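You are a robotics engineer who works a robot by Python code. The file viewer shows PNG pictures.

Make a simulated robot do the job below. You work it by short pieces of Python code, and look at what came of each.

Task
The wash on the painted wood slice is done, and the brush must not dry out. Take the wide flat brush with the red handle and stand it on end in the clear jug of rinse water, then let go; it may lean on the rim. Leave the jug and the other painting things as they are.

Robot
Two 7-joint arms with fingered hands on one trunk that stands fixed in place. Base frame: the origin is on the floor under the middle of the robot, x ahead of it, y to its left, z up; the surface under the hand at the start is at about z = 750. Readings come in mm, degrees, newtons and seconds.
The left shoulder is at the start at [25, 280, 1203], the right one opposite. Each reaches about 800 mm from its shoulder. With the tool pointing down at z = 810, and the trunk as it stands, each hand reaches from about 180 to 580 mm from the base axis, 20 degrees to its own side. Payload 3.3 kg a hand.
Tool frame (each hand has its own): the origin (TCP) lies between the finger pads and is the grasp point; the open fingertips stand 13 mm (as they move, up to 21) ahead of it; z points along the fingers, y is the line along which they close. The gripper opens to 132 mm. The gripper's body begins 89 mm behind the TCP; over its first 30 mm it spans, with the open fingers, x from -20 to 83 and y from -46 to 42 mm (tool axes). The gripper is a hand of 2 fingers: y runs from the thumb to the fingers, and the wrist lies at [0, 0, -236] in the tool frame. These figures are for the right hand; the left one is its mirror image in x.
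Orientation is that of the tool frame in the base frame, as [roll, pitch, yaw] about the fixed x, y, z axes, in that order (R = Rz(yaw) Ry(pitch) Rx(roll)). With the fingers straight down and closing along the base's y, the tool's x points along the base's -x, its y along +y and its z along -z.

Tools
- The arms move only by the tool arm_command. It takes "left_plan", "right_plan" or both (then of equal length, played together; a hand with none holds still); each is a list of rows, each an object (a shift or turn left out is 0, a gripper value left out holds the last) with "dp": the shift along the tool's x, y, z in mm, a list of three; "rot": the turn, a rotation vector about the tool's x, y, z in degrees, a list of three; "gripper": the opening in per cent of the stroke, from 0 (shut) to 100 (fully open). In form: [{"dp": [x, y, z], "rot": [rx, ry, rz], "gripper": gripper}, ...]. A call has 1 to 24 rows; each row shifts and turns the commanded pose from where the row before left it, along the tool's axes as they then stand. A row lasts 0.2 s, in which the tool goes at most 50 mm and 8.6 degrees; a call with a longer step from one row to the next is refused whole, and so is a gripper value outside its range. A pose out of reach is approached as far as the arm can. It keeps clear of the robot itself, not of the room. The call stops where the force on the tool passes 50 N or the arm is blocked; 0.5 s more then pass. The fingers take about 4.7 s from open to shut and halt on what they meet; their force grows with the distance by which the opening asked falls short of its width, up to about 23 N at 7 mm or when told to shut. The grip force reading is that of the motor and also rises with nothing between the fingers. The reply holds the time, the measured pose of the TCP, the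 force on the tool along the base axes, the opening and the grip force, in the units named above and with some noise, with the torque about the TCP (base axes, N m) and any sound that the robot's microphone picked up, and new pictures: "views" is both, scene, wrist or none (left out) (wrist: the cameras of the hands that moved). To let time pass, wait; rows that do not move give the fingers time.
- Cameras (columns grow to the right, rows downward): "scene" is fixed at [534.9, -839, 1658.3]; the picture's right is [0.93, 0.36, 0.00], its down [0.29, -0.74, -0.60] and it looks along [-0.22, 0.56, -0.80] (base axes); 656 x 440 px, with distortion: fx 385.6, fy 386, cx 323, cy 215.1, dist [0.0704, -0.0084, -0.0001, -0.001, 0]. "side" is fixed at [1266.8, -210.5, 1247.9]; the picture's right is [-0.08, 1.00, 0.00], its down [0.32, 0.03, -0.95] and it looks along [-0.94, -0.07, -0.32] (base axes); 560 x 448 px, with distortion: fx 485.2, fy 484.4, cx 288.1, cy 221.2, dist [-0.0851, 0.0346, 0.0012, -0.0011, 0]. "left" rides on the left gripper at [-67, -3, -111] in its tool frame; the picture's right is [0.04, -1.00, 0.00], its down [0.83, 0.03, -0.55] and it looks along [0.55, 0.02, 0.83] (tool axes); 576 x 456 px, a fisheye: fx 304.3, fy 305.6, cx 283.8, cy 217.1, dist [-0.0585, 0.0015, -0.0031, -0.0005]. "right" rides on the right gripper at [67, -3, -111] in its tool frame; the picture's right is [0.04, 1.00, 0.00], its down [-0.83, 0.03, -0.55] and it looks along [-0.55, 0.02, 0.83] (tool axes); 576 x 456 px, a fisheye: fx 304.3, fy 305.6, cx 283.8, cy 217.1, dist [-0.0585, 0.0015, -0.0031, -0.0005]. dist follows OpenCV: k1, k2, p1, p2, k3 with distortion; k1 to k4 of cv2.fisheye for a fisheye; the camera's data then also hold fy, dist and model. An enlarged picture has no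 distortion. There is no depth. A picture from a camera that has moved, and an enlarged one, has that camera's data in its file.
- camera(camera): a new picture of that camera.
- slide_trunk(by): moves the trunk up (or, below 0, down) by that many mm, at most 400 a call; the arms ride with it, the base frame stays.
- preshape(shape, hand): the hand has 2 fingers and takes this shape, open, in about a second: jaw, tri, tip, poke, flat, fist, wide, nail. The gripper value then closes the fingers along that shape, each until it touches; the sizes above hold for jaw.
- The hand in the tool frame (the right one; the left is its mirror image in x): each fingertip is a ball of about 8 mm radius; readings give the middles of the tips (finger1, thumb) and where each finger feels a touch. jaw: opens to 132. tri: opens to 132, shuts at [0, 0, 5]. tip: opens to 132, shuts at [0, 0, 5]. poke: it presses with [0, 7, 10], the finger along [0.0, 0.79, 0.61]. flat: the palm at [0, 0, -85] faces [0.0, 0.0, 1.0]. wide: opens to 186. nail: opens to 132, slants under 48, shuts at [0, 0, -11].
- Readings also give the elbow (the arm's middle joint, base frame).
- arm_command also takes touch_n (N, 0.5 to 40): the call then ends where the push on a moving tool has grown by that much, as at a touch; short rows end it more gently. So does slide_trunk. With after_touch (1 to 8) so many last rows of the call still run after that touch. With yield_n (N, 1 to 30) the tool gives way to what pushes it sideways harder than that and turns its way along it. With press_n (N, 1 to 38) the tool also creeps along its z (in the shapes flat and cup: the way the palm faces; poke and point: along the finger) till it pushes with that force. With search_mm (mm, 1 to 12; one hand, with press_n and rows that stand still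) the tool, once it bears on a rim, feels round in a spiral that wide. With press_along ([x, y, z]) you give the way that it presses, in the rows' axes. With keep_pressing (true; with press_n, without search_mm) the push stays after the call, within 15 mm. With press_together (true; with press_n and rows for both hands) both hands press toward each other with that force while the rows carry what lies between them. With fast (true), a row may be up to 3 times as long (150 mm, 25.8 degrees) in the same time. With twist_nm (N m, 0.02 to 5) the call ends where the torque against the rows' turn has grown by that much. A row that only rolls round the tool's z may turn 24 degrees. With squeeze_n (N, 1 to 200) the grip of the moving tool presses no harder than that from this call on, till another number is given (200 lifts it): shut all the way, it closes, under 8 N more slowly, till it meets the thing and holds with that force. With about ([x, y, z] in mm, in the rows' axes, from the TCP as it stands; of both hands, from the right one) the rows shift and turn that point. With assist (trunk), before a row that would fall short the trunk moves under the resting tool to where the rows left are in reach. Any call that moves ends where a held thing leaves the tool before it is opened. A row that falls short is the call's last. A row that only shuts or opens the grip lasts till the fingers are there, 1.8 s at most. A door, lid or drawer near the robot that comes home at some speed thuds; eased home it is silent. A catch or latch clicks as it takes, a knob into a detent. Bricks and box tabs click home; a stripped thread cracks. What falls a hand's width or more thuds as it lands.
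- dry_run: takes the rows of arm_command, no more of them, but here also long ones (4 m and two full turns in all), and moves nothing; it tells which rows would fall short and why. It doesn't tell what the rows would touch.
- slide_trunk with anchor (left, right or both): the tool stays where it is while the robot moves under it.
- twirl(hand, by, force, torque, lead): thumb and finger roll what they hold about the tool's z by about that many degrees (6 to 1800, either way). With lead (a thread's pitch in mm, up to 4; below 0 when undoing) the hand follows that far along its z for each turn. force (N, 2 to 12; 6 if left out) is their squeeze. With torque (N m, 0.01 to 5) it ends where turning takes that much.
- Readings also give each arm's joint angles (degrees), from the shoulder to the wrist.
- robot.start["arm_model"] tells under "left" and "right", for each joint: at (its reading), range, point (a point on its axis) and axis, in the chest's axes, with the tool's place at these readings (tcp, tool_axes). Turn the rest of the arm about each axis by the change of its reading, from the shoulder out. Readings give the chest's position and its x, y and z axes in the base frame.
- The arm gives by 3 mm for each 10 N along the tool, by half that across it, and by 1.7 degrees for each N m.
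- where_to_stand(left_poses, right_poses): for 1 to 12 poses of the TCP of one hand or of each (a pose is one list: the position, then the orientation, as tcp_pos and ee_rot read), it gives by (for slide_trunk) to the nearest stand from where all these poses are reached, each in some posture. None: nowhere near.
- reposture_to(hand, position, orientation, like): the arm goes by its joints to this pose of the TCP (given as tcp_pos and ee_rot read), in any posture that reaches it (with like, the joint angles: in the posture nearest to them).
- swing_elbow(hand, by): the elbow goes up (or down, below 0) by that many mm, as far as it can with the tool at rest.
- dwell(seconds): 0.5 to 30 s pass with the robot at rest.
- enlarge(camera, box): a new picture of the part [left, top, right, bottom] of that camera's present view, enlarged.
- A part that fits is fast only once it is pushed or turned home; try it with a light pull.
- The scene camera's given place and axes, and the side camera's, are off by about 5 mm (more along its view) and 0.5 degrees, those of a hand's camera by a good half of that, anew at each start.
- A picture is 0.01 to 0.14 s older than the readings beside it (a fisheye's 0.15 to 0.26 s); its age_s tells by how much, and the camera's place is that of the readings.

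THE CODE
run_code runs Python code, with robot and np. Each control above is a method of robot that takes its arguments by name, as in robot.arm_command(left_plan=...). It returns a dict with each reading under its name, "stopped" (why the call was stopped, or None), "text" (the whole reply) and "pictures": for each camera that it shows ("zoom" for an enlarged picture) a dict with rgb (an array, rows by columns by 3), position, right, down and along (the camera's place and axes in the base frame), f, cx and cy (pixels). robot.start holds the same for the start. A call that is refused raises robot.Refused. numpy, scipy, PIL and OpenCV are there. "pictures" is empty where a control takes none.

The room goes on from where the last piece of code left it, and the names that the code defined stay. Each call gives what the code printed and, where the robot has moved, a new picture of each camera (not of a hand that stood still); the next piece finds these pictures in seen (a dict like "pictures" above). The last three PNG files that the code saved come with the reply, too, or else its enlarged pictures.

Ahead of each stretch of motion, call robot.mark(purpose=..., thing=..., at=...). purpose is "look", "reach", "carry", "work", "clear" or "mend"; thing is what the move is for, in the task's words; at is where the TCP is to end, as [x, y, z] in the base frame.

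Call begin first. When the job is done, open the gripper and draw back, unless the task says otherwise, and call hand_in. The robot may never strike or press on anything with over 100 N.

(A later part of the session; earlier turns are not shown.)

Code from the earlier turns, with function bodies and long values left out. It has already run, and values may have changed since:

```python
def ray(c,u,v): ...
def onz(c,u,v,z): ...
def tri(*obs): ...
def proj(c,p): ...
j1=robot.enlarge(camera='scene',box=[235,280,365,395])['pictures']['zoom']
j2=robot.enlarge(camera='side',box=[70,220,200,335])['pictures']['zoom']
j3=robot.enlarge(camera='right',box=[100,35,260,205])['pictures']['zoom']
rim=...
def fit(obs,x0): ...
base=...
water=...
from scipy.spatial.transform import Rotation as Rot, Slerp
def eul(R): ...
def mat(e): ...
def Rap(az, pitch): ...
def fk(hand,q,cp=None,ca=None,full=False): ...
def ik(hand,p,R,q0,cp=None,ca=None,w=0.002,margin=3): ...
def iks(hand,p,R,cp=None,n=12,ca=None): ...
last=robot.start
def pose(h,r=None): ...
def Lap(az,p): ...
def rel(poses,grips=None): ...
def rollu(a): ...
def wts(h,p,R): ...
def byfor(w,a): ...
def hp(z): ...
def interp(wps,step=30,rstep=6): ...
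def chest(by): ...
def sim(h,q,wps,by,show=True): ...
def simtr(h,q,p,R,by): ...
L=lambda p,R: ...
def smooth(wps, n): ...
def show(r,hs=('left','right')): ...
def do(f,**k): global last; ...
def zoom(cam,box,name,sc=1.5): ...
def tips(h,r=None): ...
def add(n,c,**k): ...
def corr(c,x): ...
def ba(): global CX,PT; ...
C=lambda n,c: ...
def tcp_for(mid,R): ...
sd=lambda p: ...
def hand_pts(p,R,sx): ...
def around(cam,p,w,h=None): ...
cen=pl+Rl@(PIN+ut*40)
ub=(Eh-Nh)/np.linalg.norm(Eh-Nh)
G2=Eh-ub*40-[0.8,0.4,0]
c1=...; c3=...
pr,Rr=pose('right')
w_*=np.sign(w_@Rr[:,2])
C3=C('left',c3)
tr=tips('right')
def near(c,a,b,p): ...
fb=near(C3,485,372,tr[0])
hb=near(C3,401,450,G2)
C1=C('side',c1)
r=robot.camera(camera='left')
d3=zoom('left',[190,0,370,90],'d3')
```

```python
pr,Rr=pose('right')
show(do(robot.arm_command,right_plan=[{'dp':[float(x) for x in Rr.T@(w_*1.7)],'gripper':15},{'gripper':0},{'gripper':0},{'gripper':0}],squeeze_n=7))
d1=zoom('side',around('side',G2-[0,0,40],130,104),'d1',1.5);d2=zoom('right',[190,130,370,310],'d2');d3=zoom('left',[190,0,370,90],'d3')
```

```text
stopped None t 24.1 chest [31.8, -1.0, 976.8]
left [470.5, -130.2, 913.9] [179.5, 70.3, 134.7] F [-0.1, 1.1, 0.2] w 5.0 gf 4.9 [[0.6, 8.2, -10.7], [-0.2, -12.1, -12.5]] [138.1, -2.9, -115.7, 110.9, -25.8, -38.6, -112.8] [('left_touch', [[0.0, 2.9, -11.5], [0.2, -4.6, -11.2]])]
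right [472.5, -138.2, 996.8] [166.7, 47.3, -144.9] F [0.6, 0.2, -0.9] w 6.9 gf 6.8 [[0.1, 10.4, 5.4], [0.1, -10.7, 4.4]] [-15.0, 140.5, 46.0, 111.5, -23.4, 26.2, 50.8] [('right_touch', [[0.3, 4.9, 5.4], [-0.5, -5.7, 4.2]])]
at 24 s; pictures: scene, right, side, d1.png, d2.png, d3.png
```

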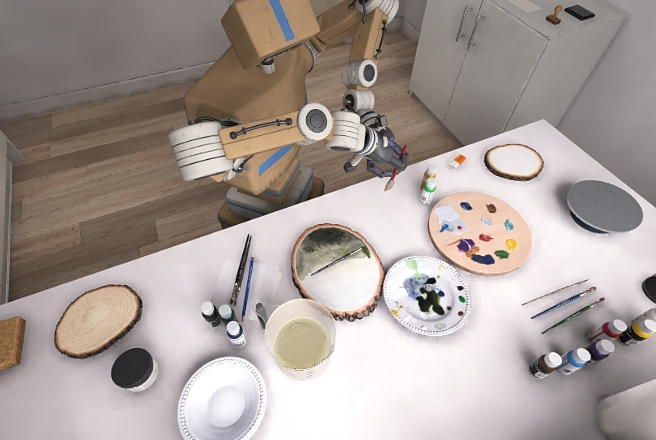

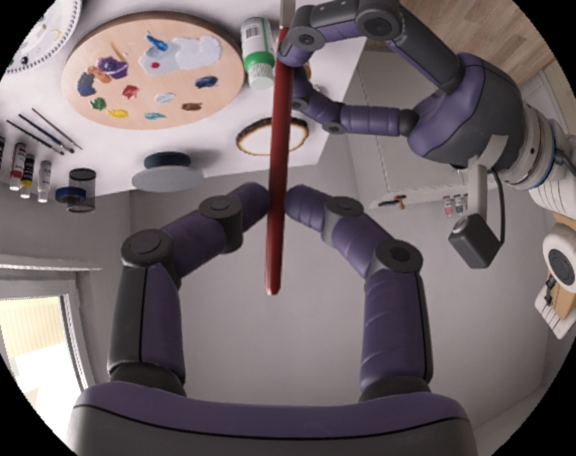

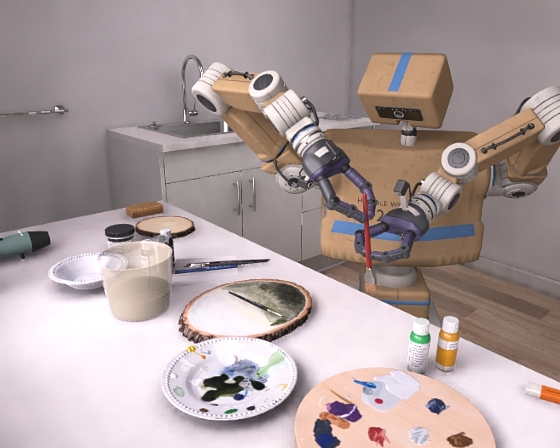

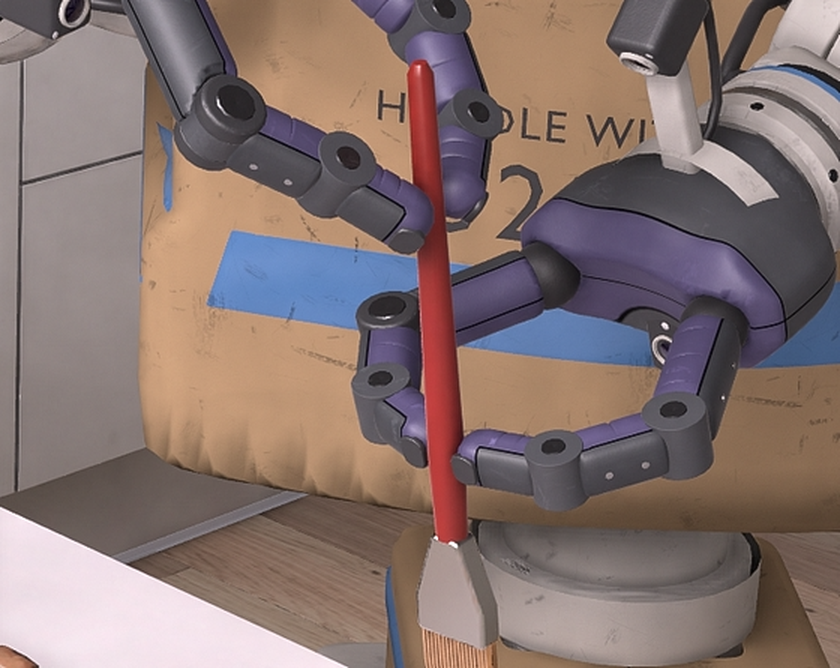

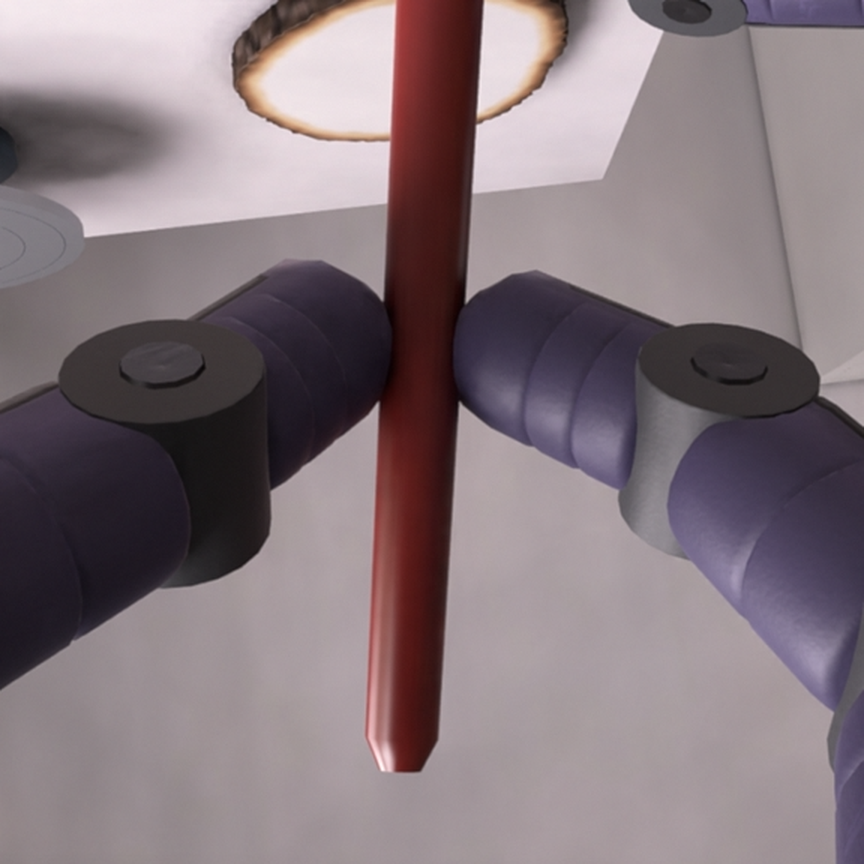

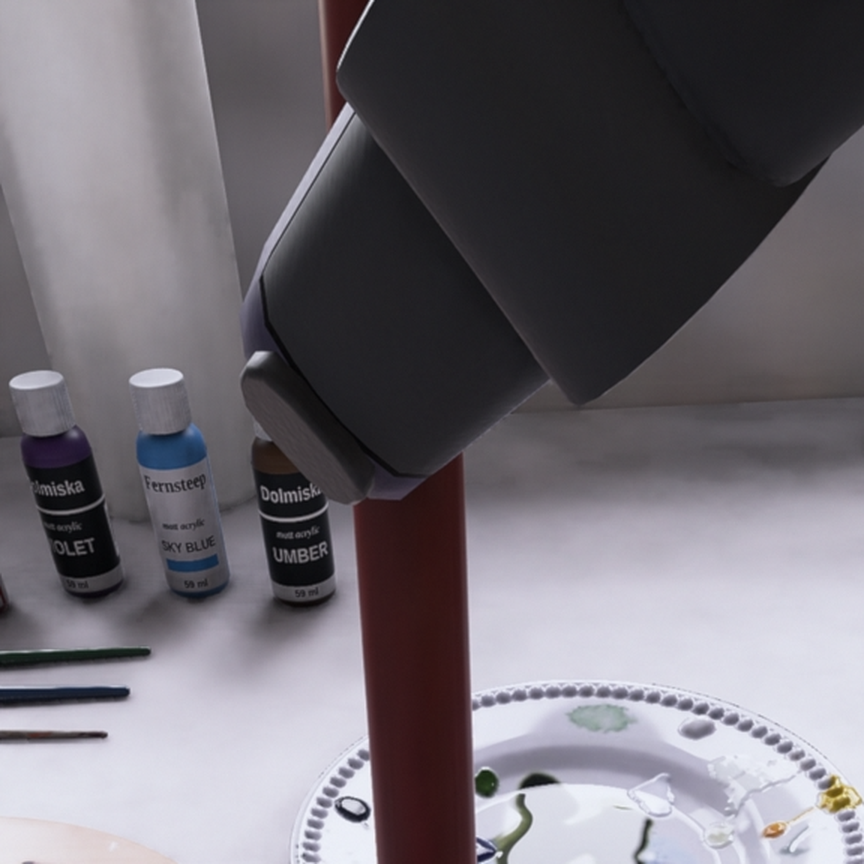

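```python
nm={id(j1):'scene',id(j2):'side',id(j3):'right'}
cc=lambda o:[(C(nm[id(c)],c),p) for c,p in o]
RIM=fit(cc(rim),[393,-587,870,70]);print(RIM,fit(cc(base),[393,-587,750,58]),fit(cc(water),[393,-587,800,60]))
pl,Rl=pose('left')
back=pl-Rl[:,2]*55+[8,10,0]
lp=[{'gripper':22}]+rel(smooth([(pl,Rl),(back,Rl)],4),[30]*4)
t=robot.dry_run(left_plan=lp)['text'];print(t)
if t.startswith('every row'):
    robot.mark(purpose='clear',thing='wide flat brush with the red handle',at=[float(x) for x in back])
    show(do(robot.arm_command,left_plan=lp))
    c1=zoom('side',around('side',cen,170,136),'c1',2);c2=zoom('scene',around('scene',cen,110,74),'c2',2);c3=zoom('right',[170,0,400,310],'c3')
```

```text
(array([ 393.2, -584.3,  872.3,   73.6]), np.float64(0.6503614914723068)) (array([ 393.4, -585.5,  752.6,   60.6]), np.float64(0.7338611651777905)) (array([ 393.9, -586.1,  795.1,   64.2]), np.float64(0.859783280962958))
every row is in reach
left fingertips at the last pose, as now bent (base frame): [[440.0, -70.0, 937.0], [425.0, -84.0, 937.0]]
stopped None t 27.1 chest [31.7, -0.7, 976.9]
left [441.0, -82.8, 932.4] [179.5, 70.3, 134.7] F [0.0, 0.2, -0.7] w 37.5 gf 0.2 [[-0.1, 27.0, -11.0], [0.7, -29.2, -10.3]] [143.6, 5.3, -113.9, 124.0, -29.7, -40.5, -108.1] []
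right [472.5, -138.2, 996.9] [166.7, 47.3, -144.9] F [0.0, 0.3, 0.8] w 7.3 gf 7.1 [[0.1, 10.4, 5.4], [0.1, -10.7, 4.4]] [-15.0, 140.5, 46.0, 111.5, -23.4, 26.3, 50.8] [('right_touch', [[-0.1, 4.1, 5.0], [-0.1, -5.1, 3.6]])]
at 27 s; pictures: scene, left, side, c1.png, c2.png, c3.png
```

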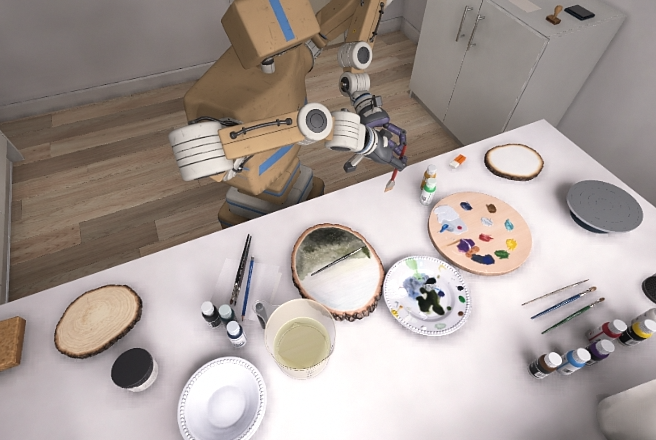

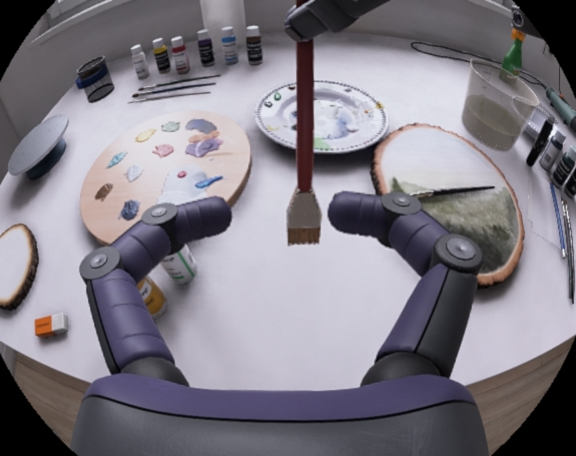

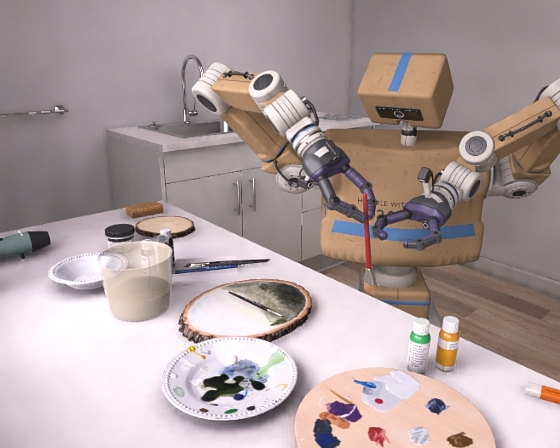

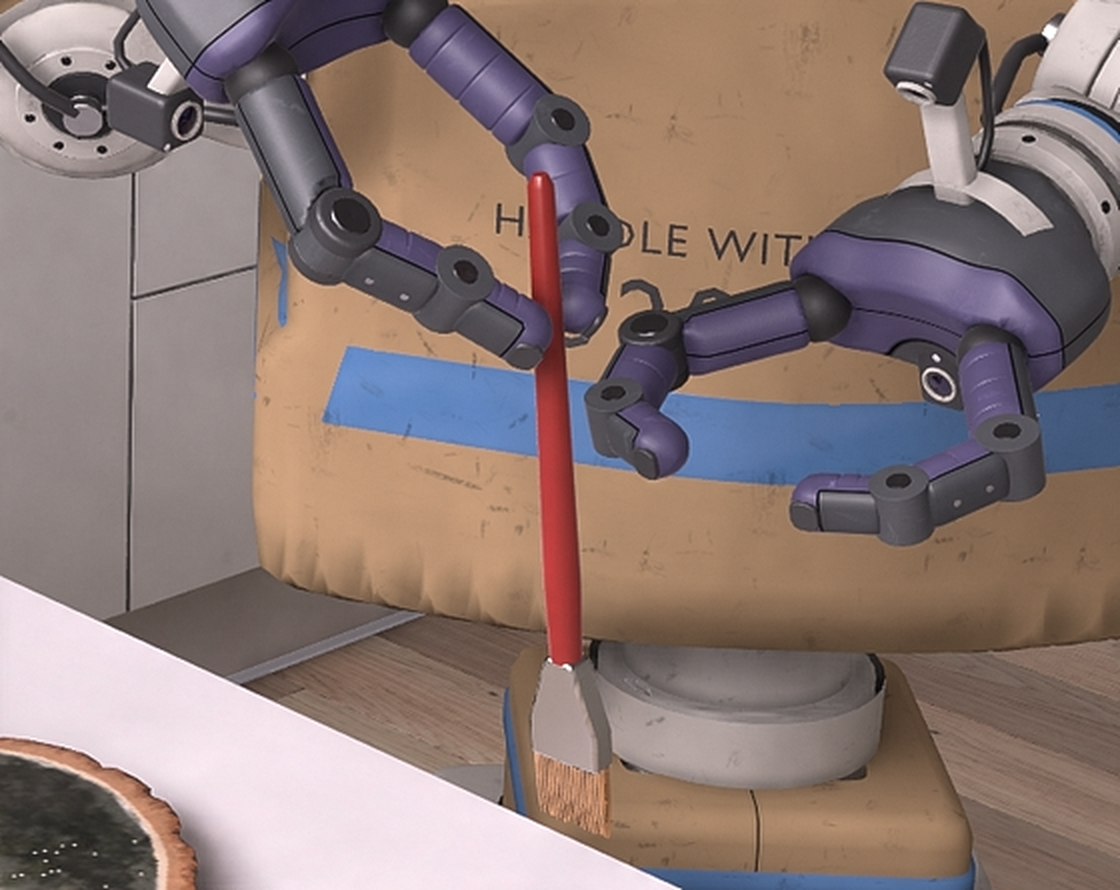

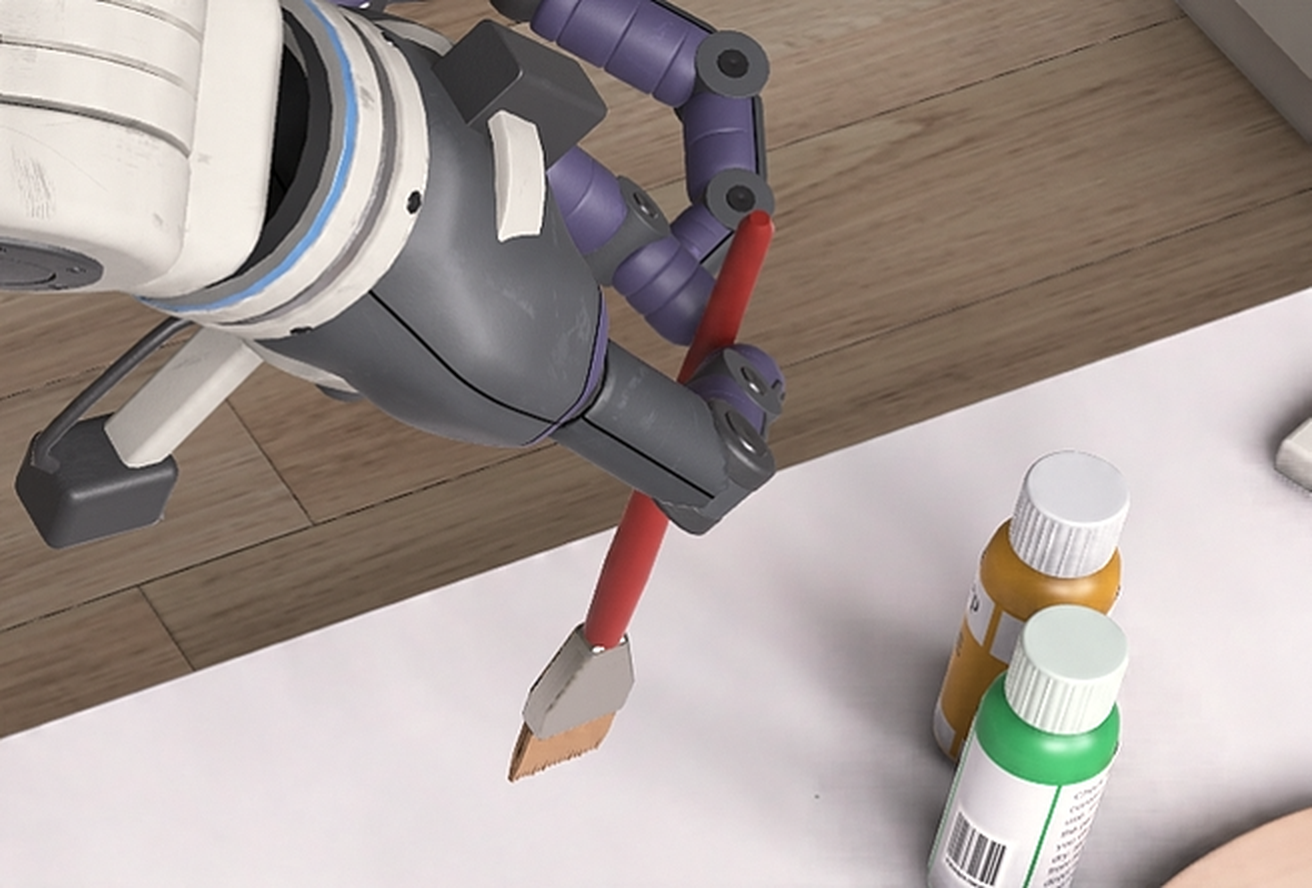

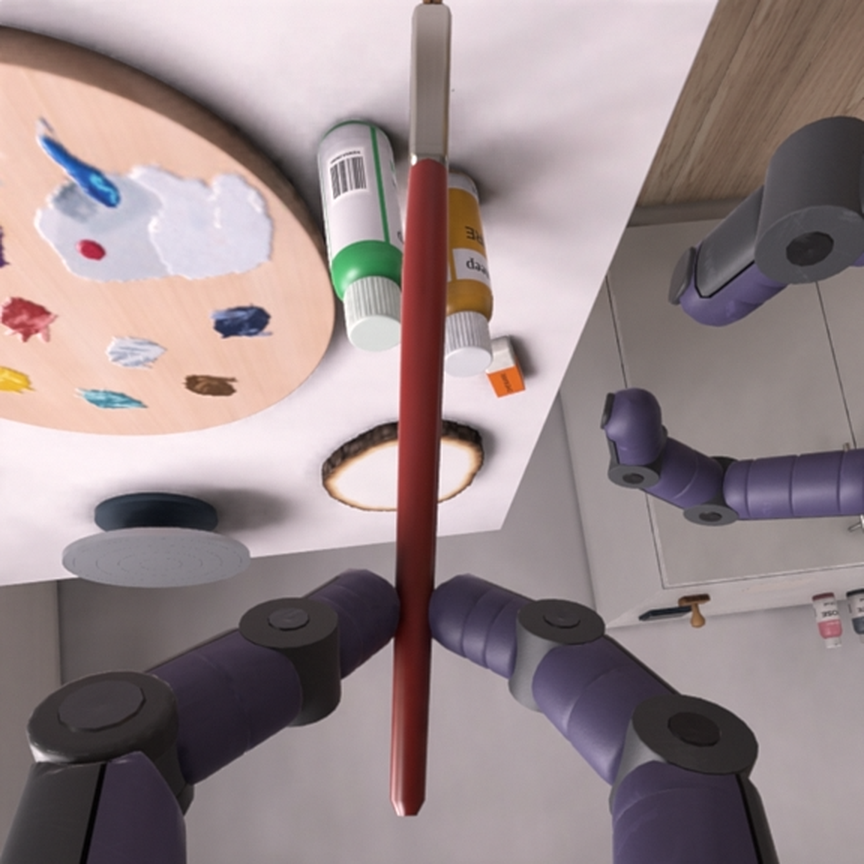

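```python
C1,C2,C3=C('side',c1),C('scene',c2),C('right',c3)
pr,Rr=pose('right')
Eh,e=tri((C1,540,175),(C2,761,217),(C3,407,815));print(Eh,e)
Th,e=tri((C1,574,827),(C2,554,763));print(Th,e)
Ca=tri((C1,539,816),(C2,512,781))[0];Cb=tri((C1,608,836),(C2,598,745))[0]
TT=Rr.T@(Th-pr);ET=Rr.T@(Eh-pr);bt=(ET-TT)/np.linalg.norm(ET-TT)
wt=Rr.T@(Cb-Ca);print(TT,ET,wt)
wt=np.cross([0,1,0],bt);wt*=np.sign(wt[2]);wt/=np.linalg.norm(wt)
J=np.array([393.3,-584.8]);ZR=872.;ZB=755.
def Rbrush(az,th):
    a,t=np.radians([az,th]);hh=np.array([np.cos(a),np.sin(a),0]);ld=np.array([np.sin(a),-np.cos(a),0])
    b=ld*np.sin(t)+np.array([0,0,np.cos(t)])
    return np.stack([b,hh,np.cross(b,hh)],1)@np.stack([bt,wt,np.cross(bt,wt)],1).T,ld
def at(tip,R): return (np.array(tip,float)-R@TT,R)
AZJ=-10
RJ,ld=Rbrush(AZJ,18);J3=np.r_[J,0]
tipF=J3+ld*(66-117*np.tan(np.radians(18)))+[0,0,ZB];print(tipF)
wp=[(Th,Rr),(np.array([440,-330,895.]),Rbrush(22,12)[0]),(np.array([403,-520,908.]),Rbrush(-4,16)[0]),(J3+[0,2,875],Rbrush(AZJ,17)[0]),(tipF-ld*12+[0,0,25],RJ)]
tp=smooth(wp,24);rps=[at(p,R) for p,R in tp]
for p,R in tp: print(p,round(np.linalg.norm(p[:2]-J)))
rp=rel(rps);print(max(np.linalg.norm(r['dp']) for r in rp),robot.dry_run(right_plan=rp)['text'])
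print(robot.dry_run(right_plan=rel(rps[::4]+[at(tipF,RJ),(at(tipF,RJ)[0]+[-60,10,90],RJ)]))['text'])
sim('right',last['right_joint angles'],rps[::6]+[at(tipF,RJ)],(np.array(last['chest position']),np.array(last['chest axes'])))
print(hand_pts(*at(tipF,RJ),1))
```

```text
[ 477.5 -140.7 1034.1] [0.4, 0.4, 0.4]
[ 457.5 -118.3  837.1] [0.5, 0.5]
[118.   -0.6 110.6] [-29.2   0.6 -23.8] [-16.7   1.6  16.3]
[ 388.4 -612.4  755. ]
[ 457.5 -118.3  837.1] 471
[ 457.2 -130.3  841.7] 459
[ 456.7 -145.1  847.2] 444
[ 455.8 -162.7  853.6] 427
[ 454.6 -182.7  860.5] 407
[ 452.9 -204.9  867.6] 385
[ 450.8 -228.9  874.8] 360
[ 448.4 -254.7  881.5] 335
[ 445.5 -281.8  887.5] 307
[ 442.3 -310.1  892.4] 279
[ 438.8 -339.3  896. ] 250
[ 434.1 -369.5  899.1] 219
[ 428.1 -400.4  902. ] 188
[ 421.4 -431.2  904.4] 156
[ 414.7 -461.5  906.3] 125
[ 408.5 -490.6  907.5] 95
[ 403.3 -518.   908. ] 68
[ 398.8 -546.6  901.8] 39
[ 394.9 -572.1  887. ] 13
[ 393.  -584.7  871. ] 0
[ 392.  -591.2  853.3] 6
[ 391.3 -595.8  833.7] 11
[ 390.8 -598.7  814. ] 14
[ 390.6 -600.2  795.7] 16
[ 390.5 -600.5  780. ] 16
34.222969022813345 every row is in reach
right fingertips at the last pose, as now bent (base frame): [[386.0, -640.0, 933.0], [381.0, -660.0, 927.0]]
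every row is in reach
right fingertips at the last pose, as now bent (base frame): [[324.0, -642.0, 998.0], [319.0, -662.0, 992.0]]
   right [ 464.2 -255.6 1033.7] [ -0.9 129.2  37.  108.5 -35.9  34.7  46.2] err 0.0 elbow [ 101.3 -492.7 1167.6]
   right [ 433.6 -438.  1059.1] [ 21.  121.8  19.1  95.9 -58.3  40.5  32.2] err 0.0 elbow [  38.  -520.6 1139.3]
   right [ 385.9 -618.2 1041.8] [ 32.9 120.9  -1.6  74.8 -68.6  39.5  16.4] err 0.0 elbow [  11.5 -528.4 1122.8]
   right [ 379.7 -649.7  933.7] [ 62.6 109.9 -32.7  83.  -65.5  27.6  11.6] err 0.2 elbow [  -6.9 -557.2 1044.6]
   right [ 377.6 -661.5  908.7] [ 67.  109.8 -41.8  82.4 -61.3  28.1   9.7] err 0.1 elbow [ -10.2 -558.5 1036. ]
[[ 377.6 -661.5  908.7]
 [ 376.6 -625.   927.7]
 [ 363.4 -699.7  902.5]
 [ 352.3 -613.8  954.8]
 [ 334.2 -716.6  920.2]
 [ 316.4 -625.8  980.8]
 [ 301.3 -711.8  951.8]
 [ 239.9 -643.1  926.2]
 [ 260.  -649.3  933.8]
 [ 255.4 -674.4 1011.1]
 [ 197.3 -680.6 1059.8]]
at 27 s; pictures: scene, side
```

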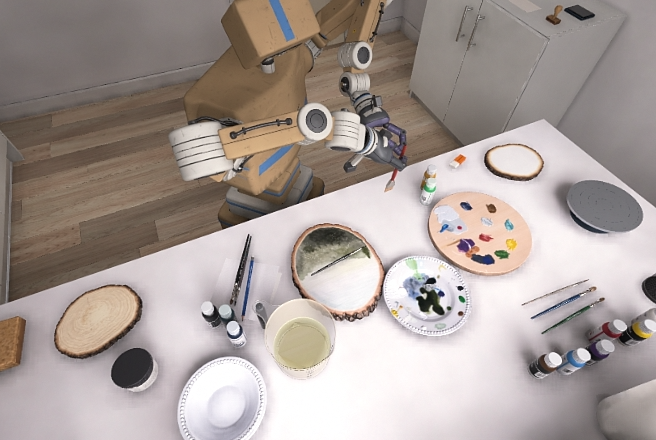

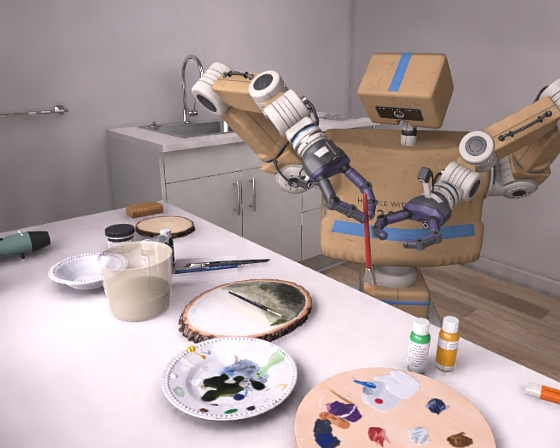

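```python
robot.mark(purpose='carry',thing='wide flat brush into the clear jug of rinse water',at=[float(x) for x in at(tipF,RJ)[0]])
show(do(robot.arm_command,right_plan=rp),['right'])
pr,Rr=pose('right');print(pr+Rr@TT,pr+Rr@ET)
cj=np.r_[J+[0,-20],860]
e1=zoom('side',around('side',cj,170,150),'e1',2);e2=zoom('scene',around('scene',cj,160,120),'e2',2);e3=zoom('right',[130,0,450,310],'e3')
for n,c in (('side',e1),('scene',e2),('right',e3)): print(proj(C(n,c),[pr+Rr@TT,pr+Rr@(TT+bt*55),pr+Rr@ET]).tolist())
```

```text
stopped None t 33.1 chest [32.0, -2.9, 976.0]
right [379.6, -651.3, 932.4] [153.5, 44.5, 151.0] F [0.2, -0.2, -0.2] w 7.3 gf 7.1 [[0.1, 10.4, 5.4], [0.1, -10.7, 4.4]] [64.1, 110.3, -32.9, 83.7, -66.3, 27.7, 11.6] [('right_touch', [[-0.3, 3.8, 5.1], [0.0, -5.1, 4.6]])]
[ 390.5 -601.5  778.9] [ 379.7 -662.9  968.2]
[[607.602466149666, 651.6437212500177], [549.5531230314684, 513.1001130187507], [389.9543026705894, 132.1931939304901]]
[[671.5517076736354, 533.8746569140399], [628.6518783993672, 529.3137146852805], [485.7439954356263, 514.1203069431455]]
[[419.9499244076916, 72.0606147611087], [414.3318714677315, 234.01716976830096], [395.86481530207834, 766.3832456449238]]
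at 33 s; pictures: scene, right, side, e1.png, e2.png, e3.png
```

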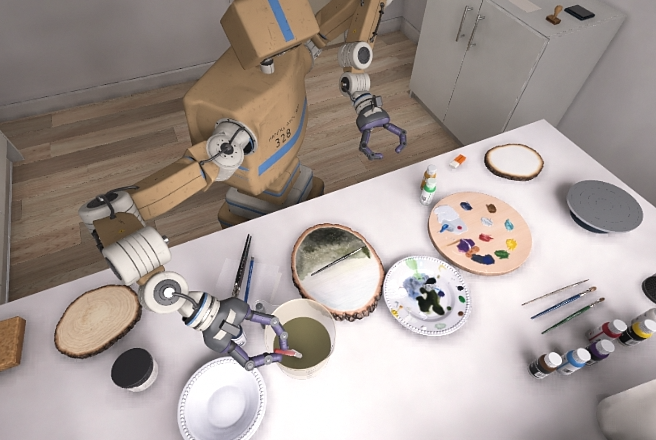

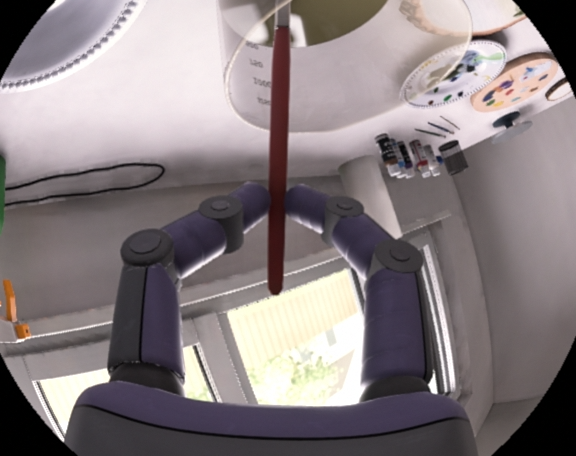

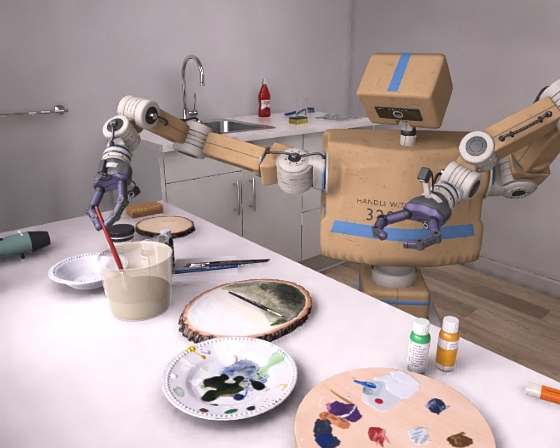

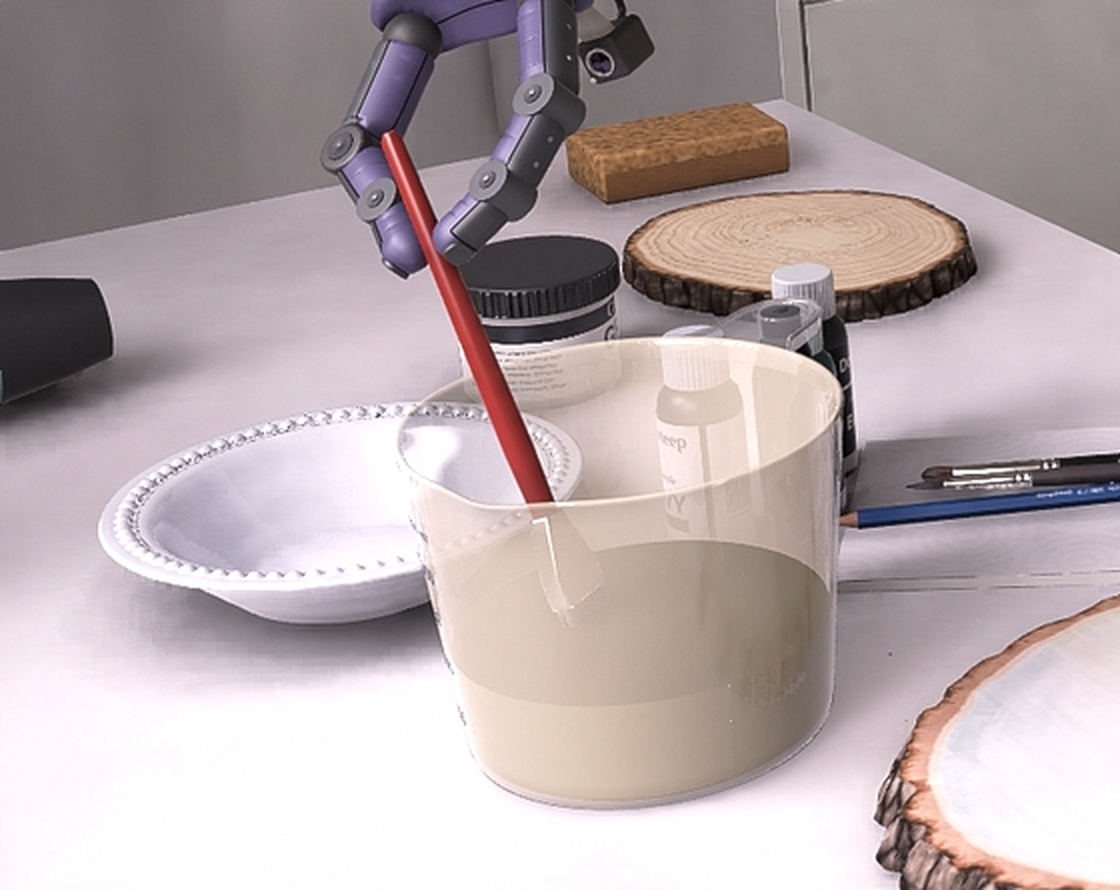

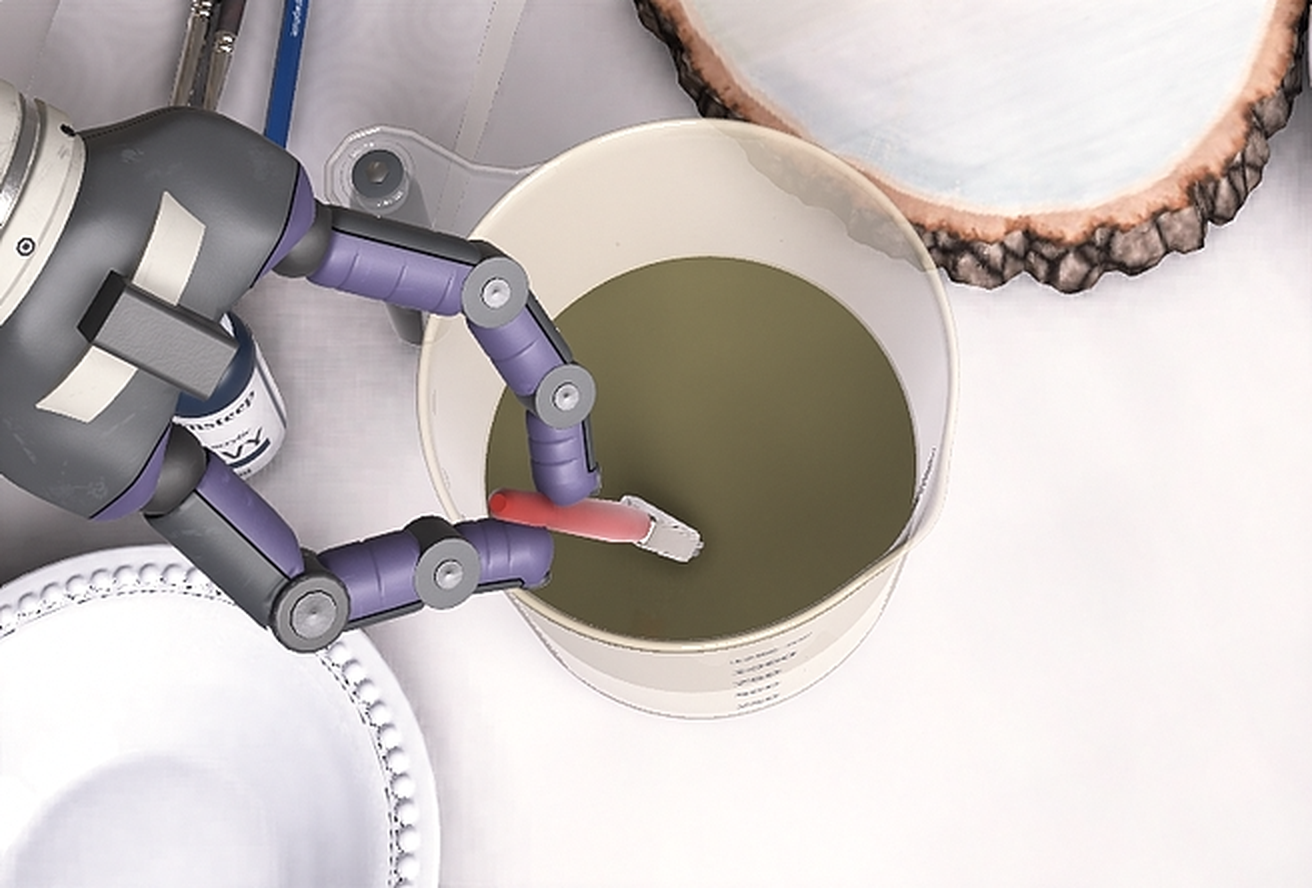

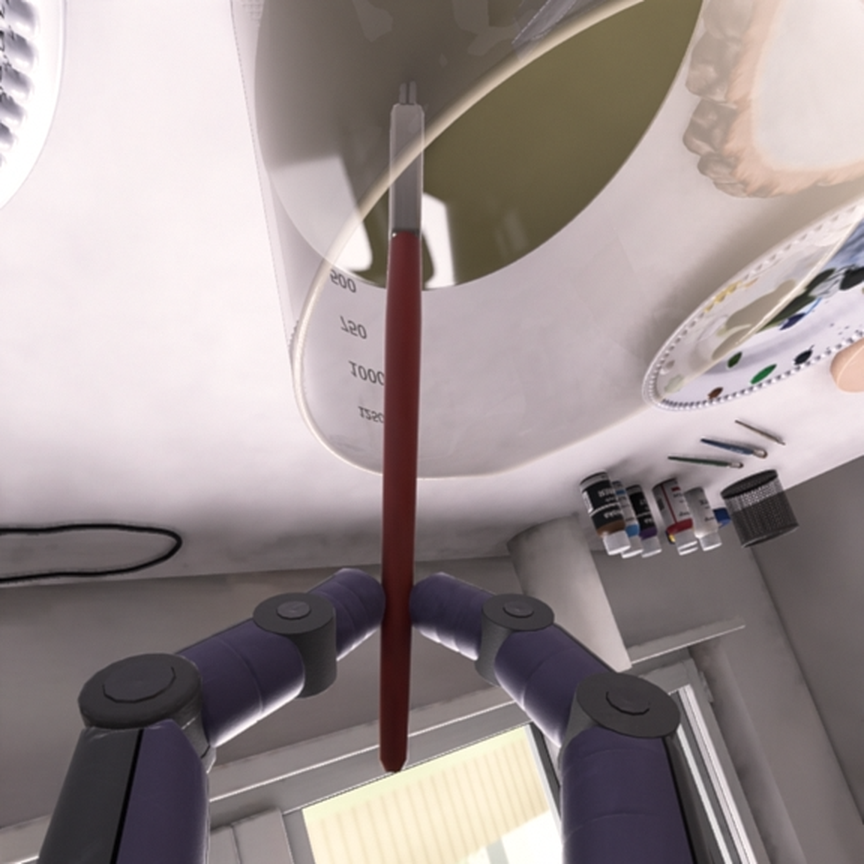

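```python
C1,C2,C3=C('side',e1),C('scene',e2),C('right',e3)
Eh,e=tri((C1,389,135),(C2,497,501),(C3,393,770));print(Eh,e)
Nh,e=tri((C1,542,510),(C2,640,527),(C3,405,233));print(Nh,e)
b_=(Eh-Nh)/np.linalg.norm(Eh-Nh);Th=Eh-b_*199.5;print(Th,b_*100,np.degrees(np.arccos(b_[2])))
rim2=[(C1,[(398,442),(430,400),(600,342),(700,337),(800,350),(843,400),(800,452),(700,490),(600,505)]),(C2,[(418,385),(440,470),(530,603),(600,638),(700,652),(780,637),(958,380),(900,215),(700,119),(560,158)]),(C3,[(292,365),(305,295),(350,215),(450,108),(560,32),(310,430),(350,463)])]
print(fit(rim2,[393,-585,872,73]))
TT=Rr.T@(Th-pr);ET=Rr.T@(Eh-pr);bt=Rr.T@b_
wt=np.cross([0,1,0],bt);wt*=np.sign(wt[2]);wt/=np.linalg.norm(wt)
RJ,ld=Rbrush(AZJ,17)
tipF=J3+ld*(64-117*np.tan(np.radians(17)))+[0,0,ZB];print(tipF,np.degrees(Rot.from_matrix(RJ.T@Rr).magnitude()))
```

```text
[ 381.1 -662.   968.7] [1.1, 2.5, 2.1]
[ 388.9 -619.4  831.5] [1.7, 2.9, 2.6]
[ 391.9 -603.   778.4] [ -5.4 -29.6  95.4] 17.490173424435866
(array([ 392.9, -584.9,  872. ,   75.1]), np.float64(1.6131299979165814))
[ 388.4 -612.6  755. ] 0.555465156205038
at 33 s; pictures: none, as the robot has not moved
```

```python
ps=interp([(pr,Rr),at(tipF+[0,0,7],Rr)],step=6)+[at(tipF+[0,0,7-1.5*k],Rr) for k in range(1,10)]
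show(do(robot.arm_command,right_plan=rel(ps),touch_n=1.0),['right'])
p2,R2=pose('right');print(p2+R2@TT,p2+R2@ET);print([l for l in last['text'].split('\n') if 'sound' in l or 'mean' in l])
e1=zoom('side',around('side',cj,170,150),'e1',2);e2=zoom('scene',around('scene',cj,160,120),'e2',2);e3=zoom('right',[130,0,450,310],'e3')
```

```text
stopped stopped in row 11 (right hand): the force on the tool changed by as much as was asked; the commanded pose now lies on the row's line, as far along as the tool got t 35.8 chest [31.9, -2.9, 976.0]
right [377.1, -659.8, 909.0] [153.5, 44.5, 151.0] F [-0.4, 0.1, 0.7] w 7.3 gf 7.3 [[0.1, 10.4, 5.4], [0.1, -10.7, 4.4]] [69.6, 110.5, -42.4, 84.2, -62.5, 27.7, 10.2] [('right_touch', [[-0.3, 4.9, 5.6], [0.1, -5.0, 3.5]])]
[ 389.4 -611.5  755. ] [ 378.6 -670.5  945.3]
[]
at 36 s; pictures: scene, right, side, e1.png, e2.png, e3.png
```

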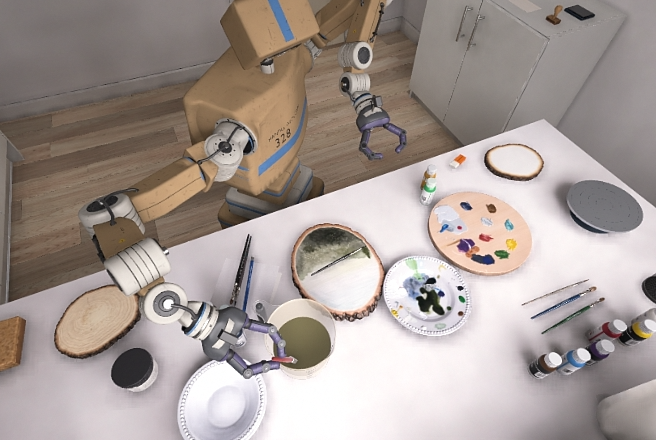

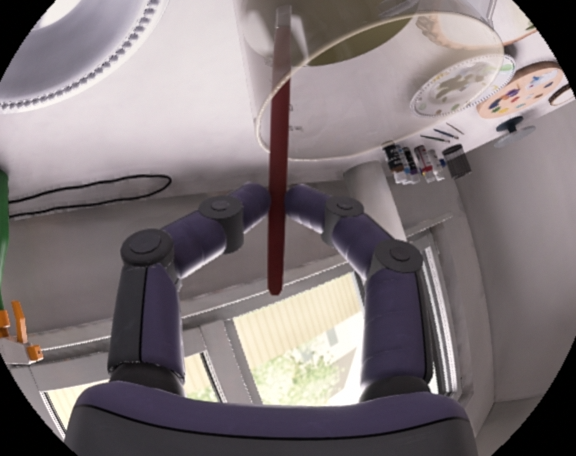

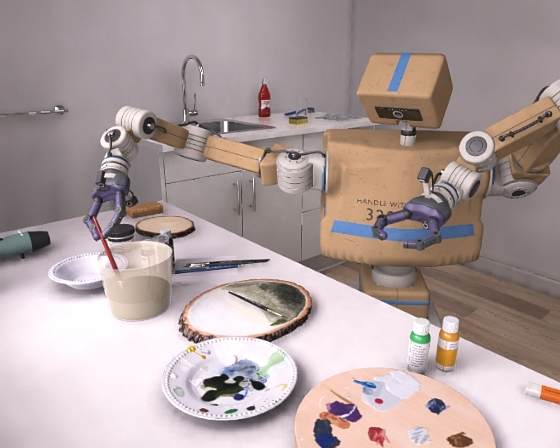

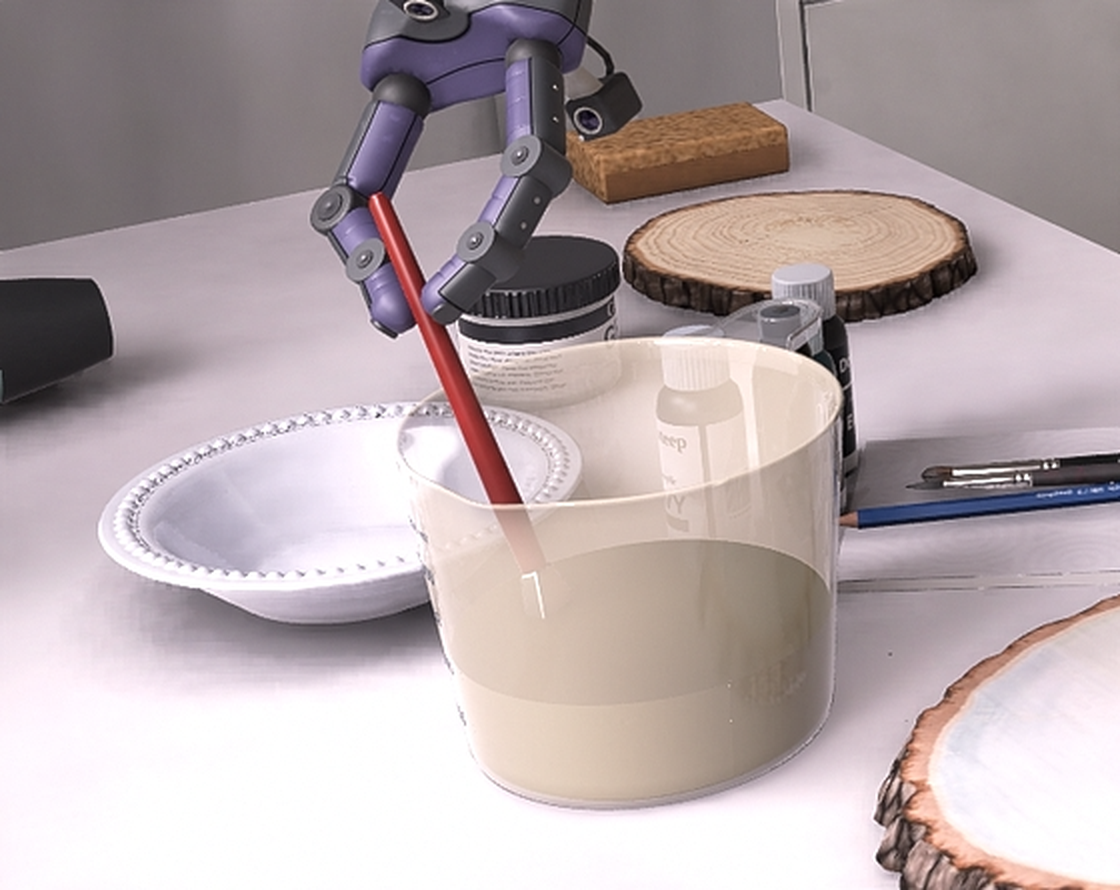

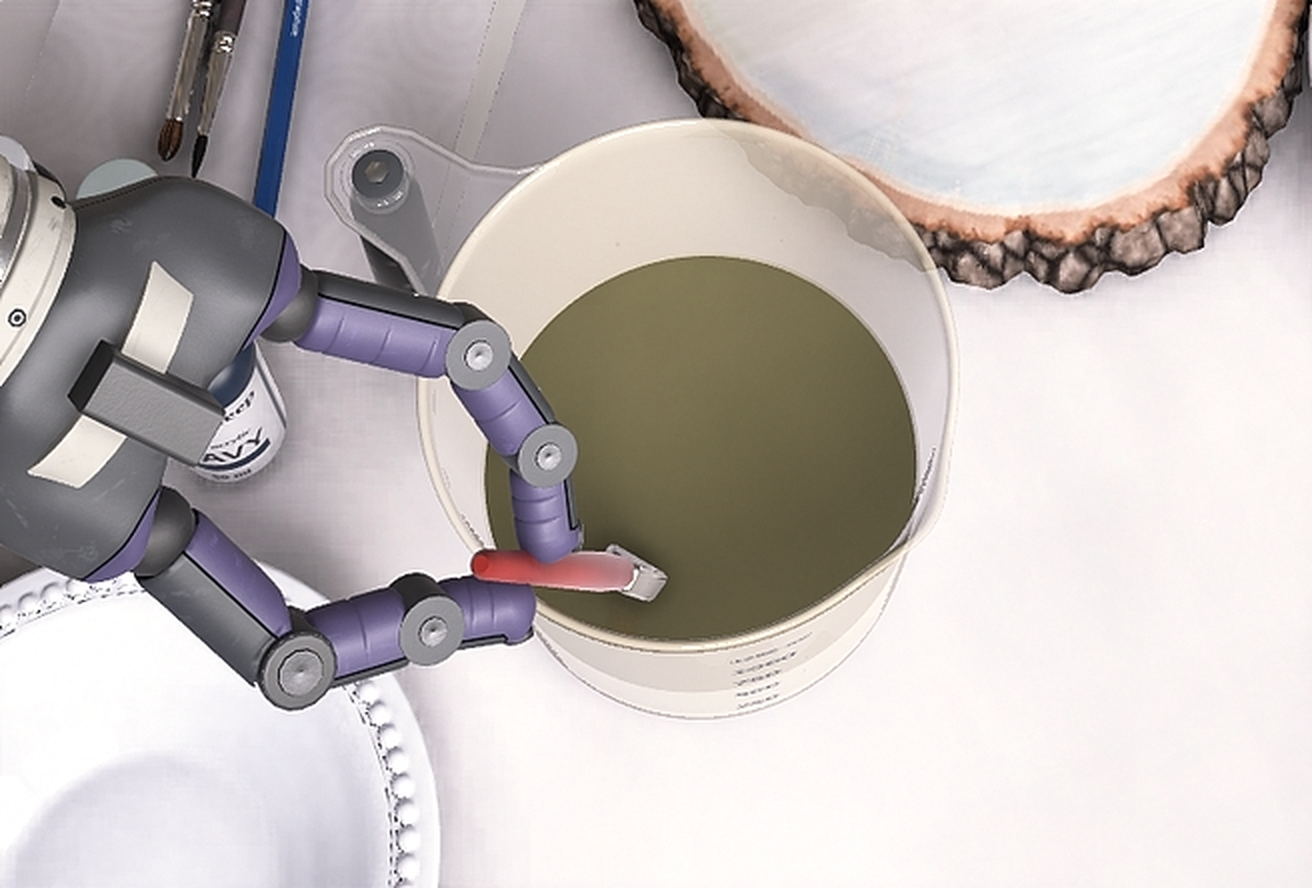

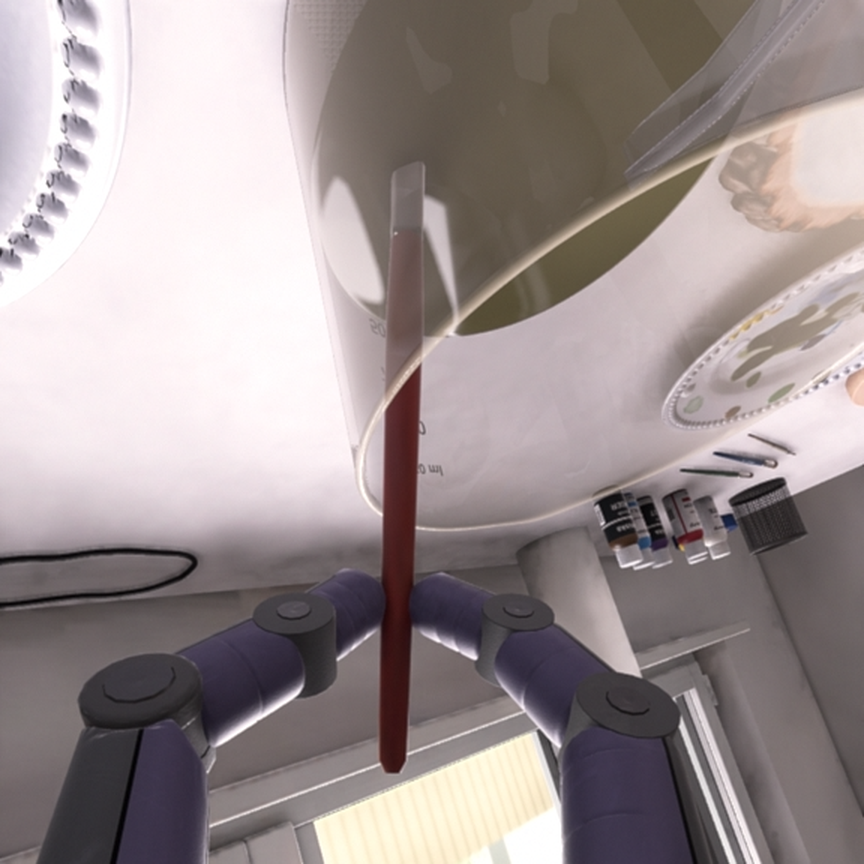

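```python
pr,Rr=pose('right');hh=np.array([np.cos(np.radians(AZJ)),np.sin(np.radians(AZJ)),0])
OUT=pr-hh*60+[0,0,105]
robot.mark(purpose='clear',thing='wide flat brush standing in the jug',at=[float(x) for x in OUT])
show(do(robot.arm_command,right_plan=[{'gripper':34}]),['right'])
e1=zoom('side',around('side',cj,170,150),'e1',1.5);e3=zoom('right',[130,0,450,310],'e3')
```

```text
stopped None t 36.9 chest [31.9, -2.9, 976.0]
right [377.2, -659.8, 908.9] [153.5, 44.5, 151.0] F [-0.5, -0.2, -0.2] w 45.1 gf 0.1 [[-0.4, 29.4, 5.0], [-0.2, -29.5, 4.6]] [69.6, 110.5, -42.4, 84.2, -62.5, 27.7, 10.2] []
at 37 s; pictures: scene, right, side, e1.png, e3.png
```

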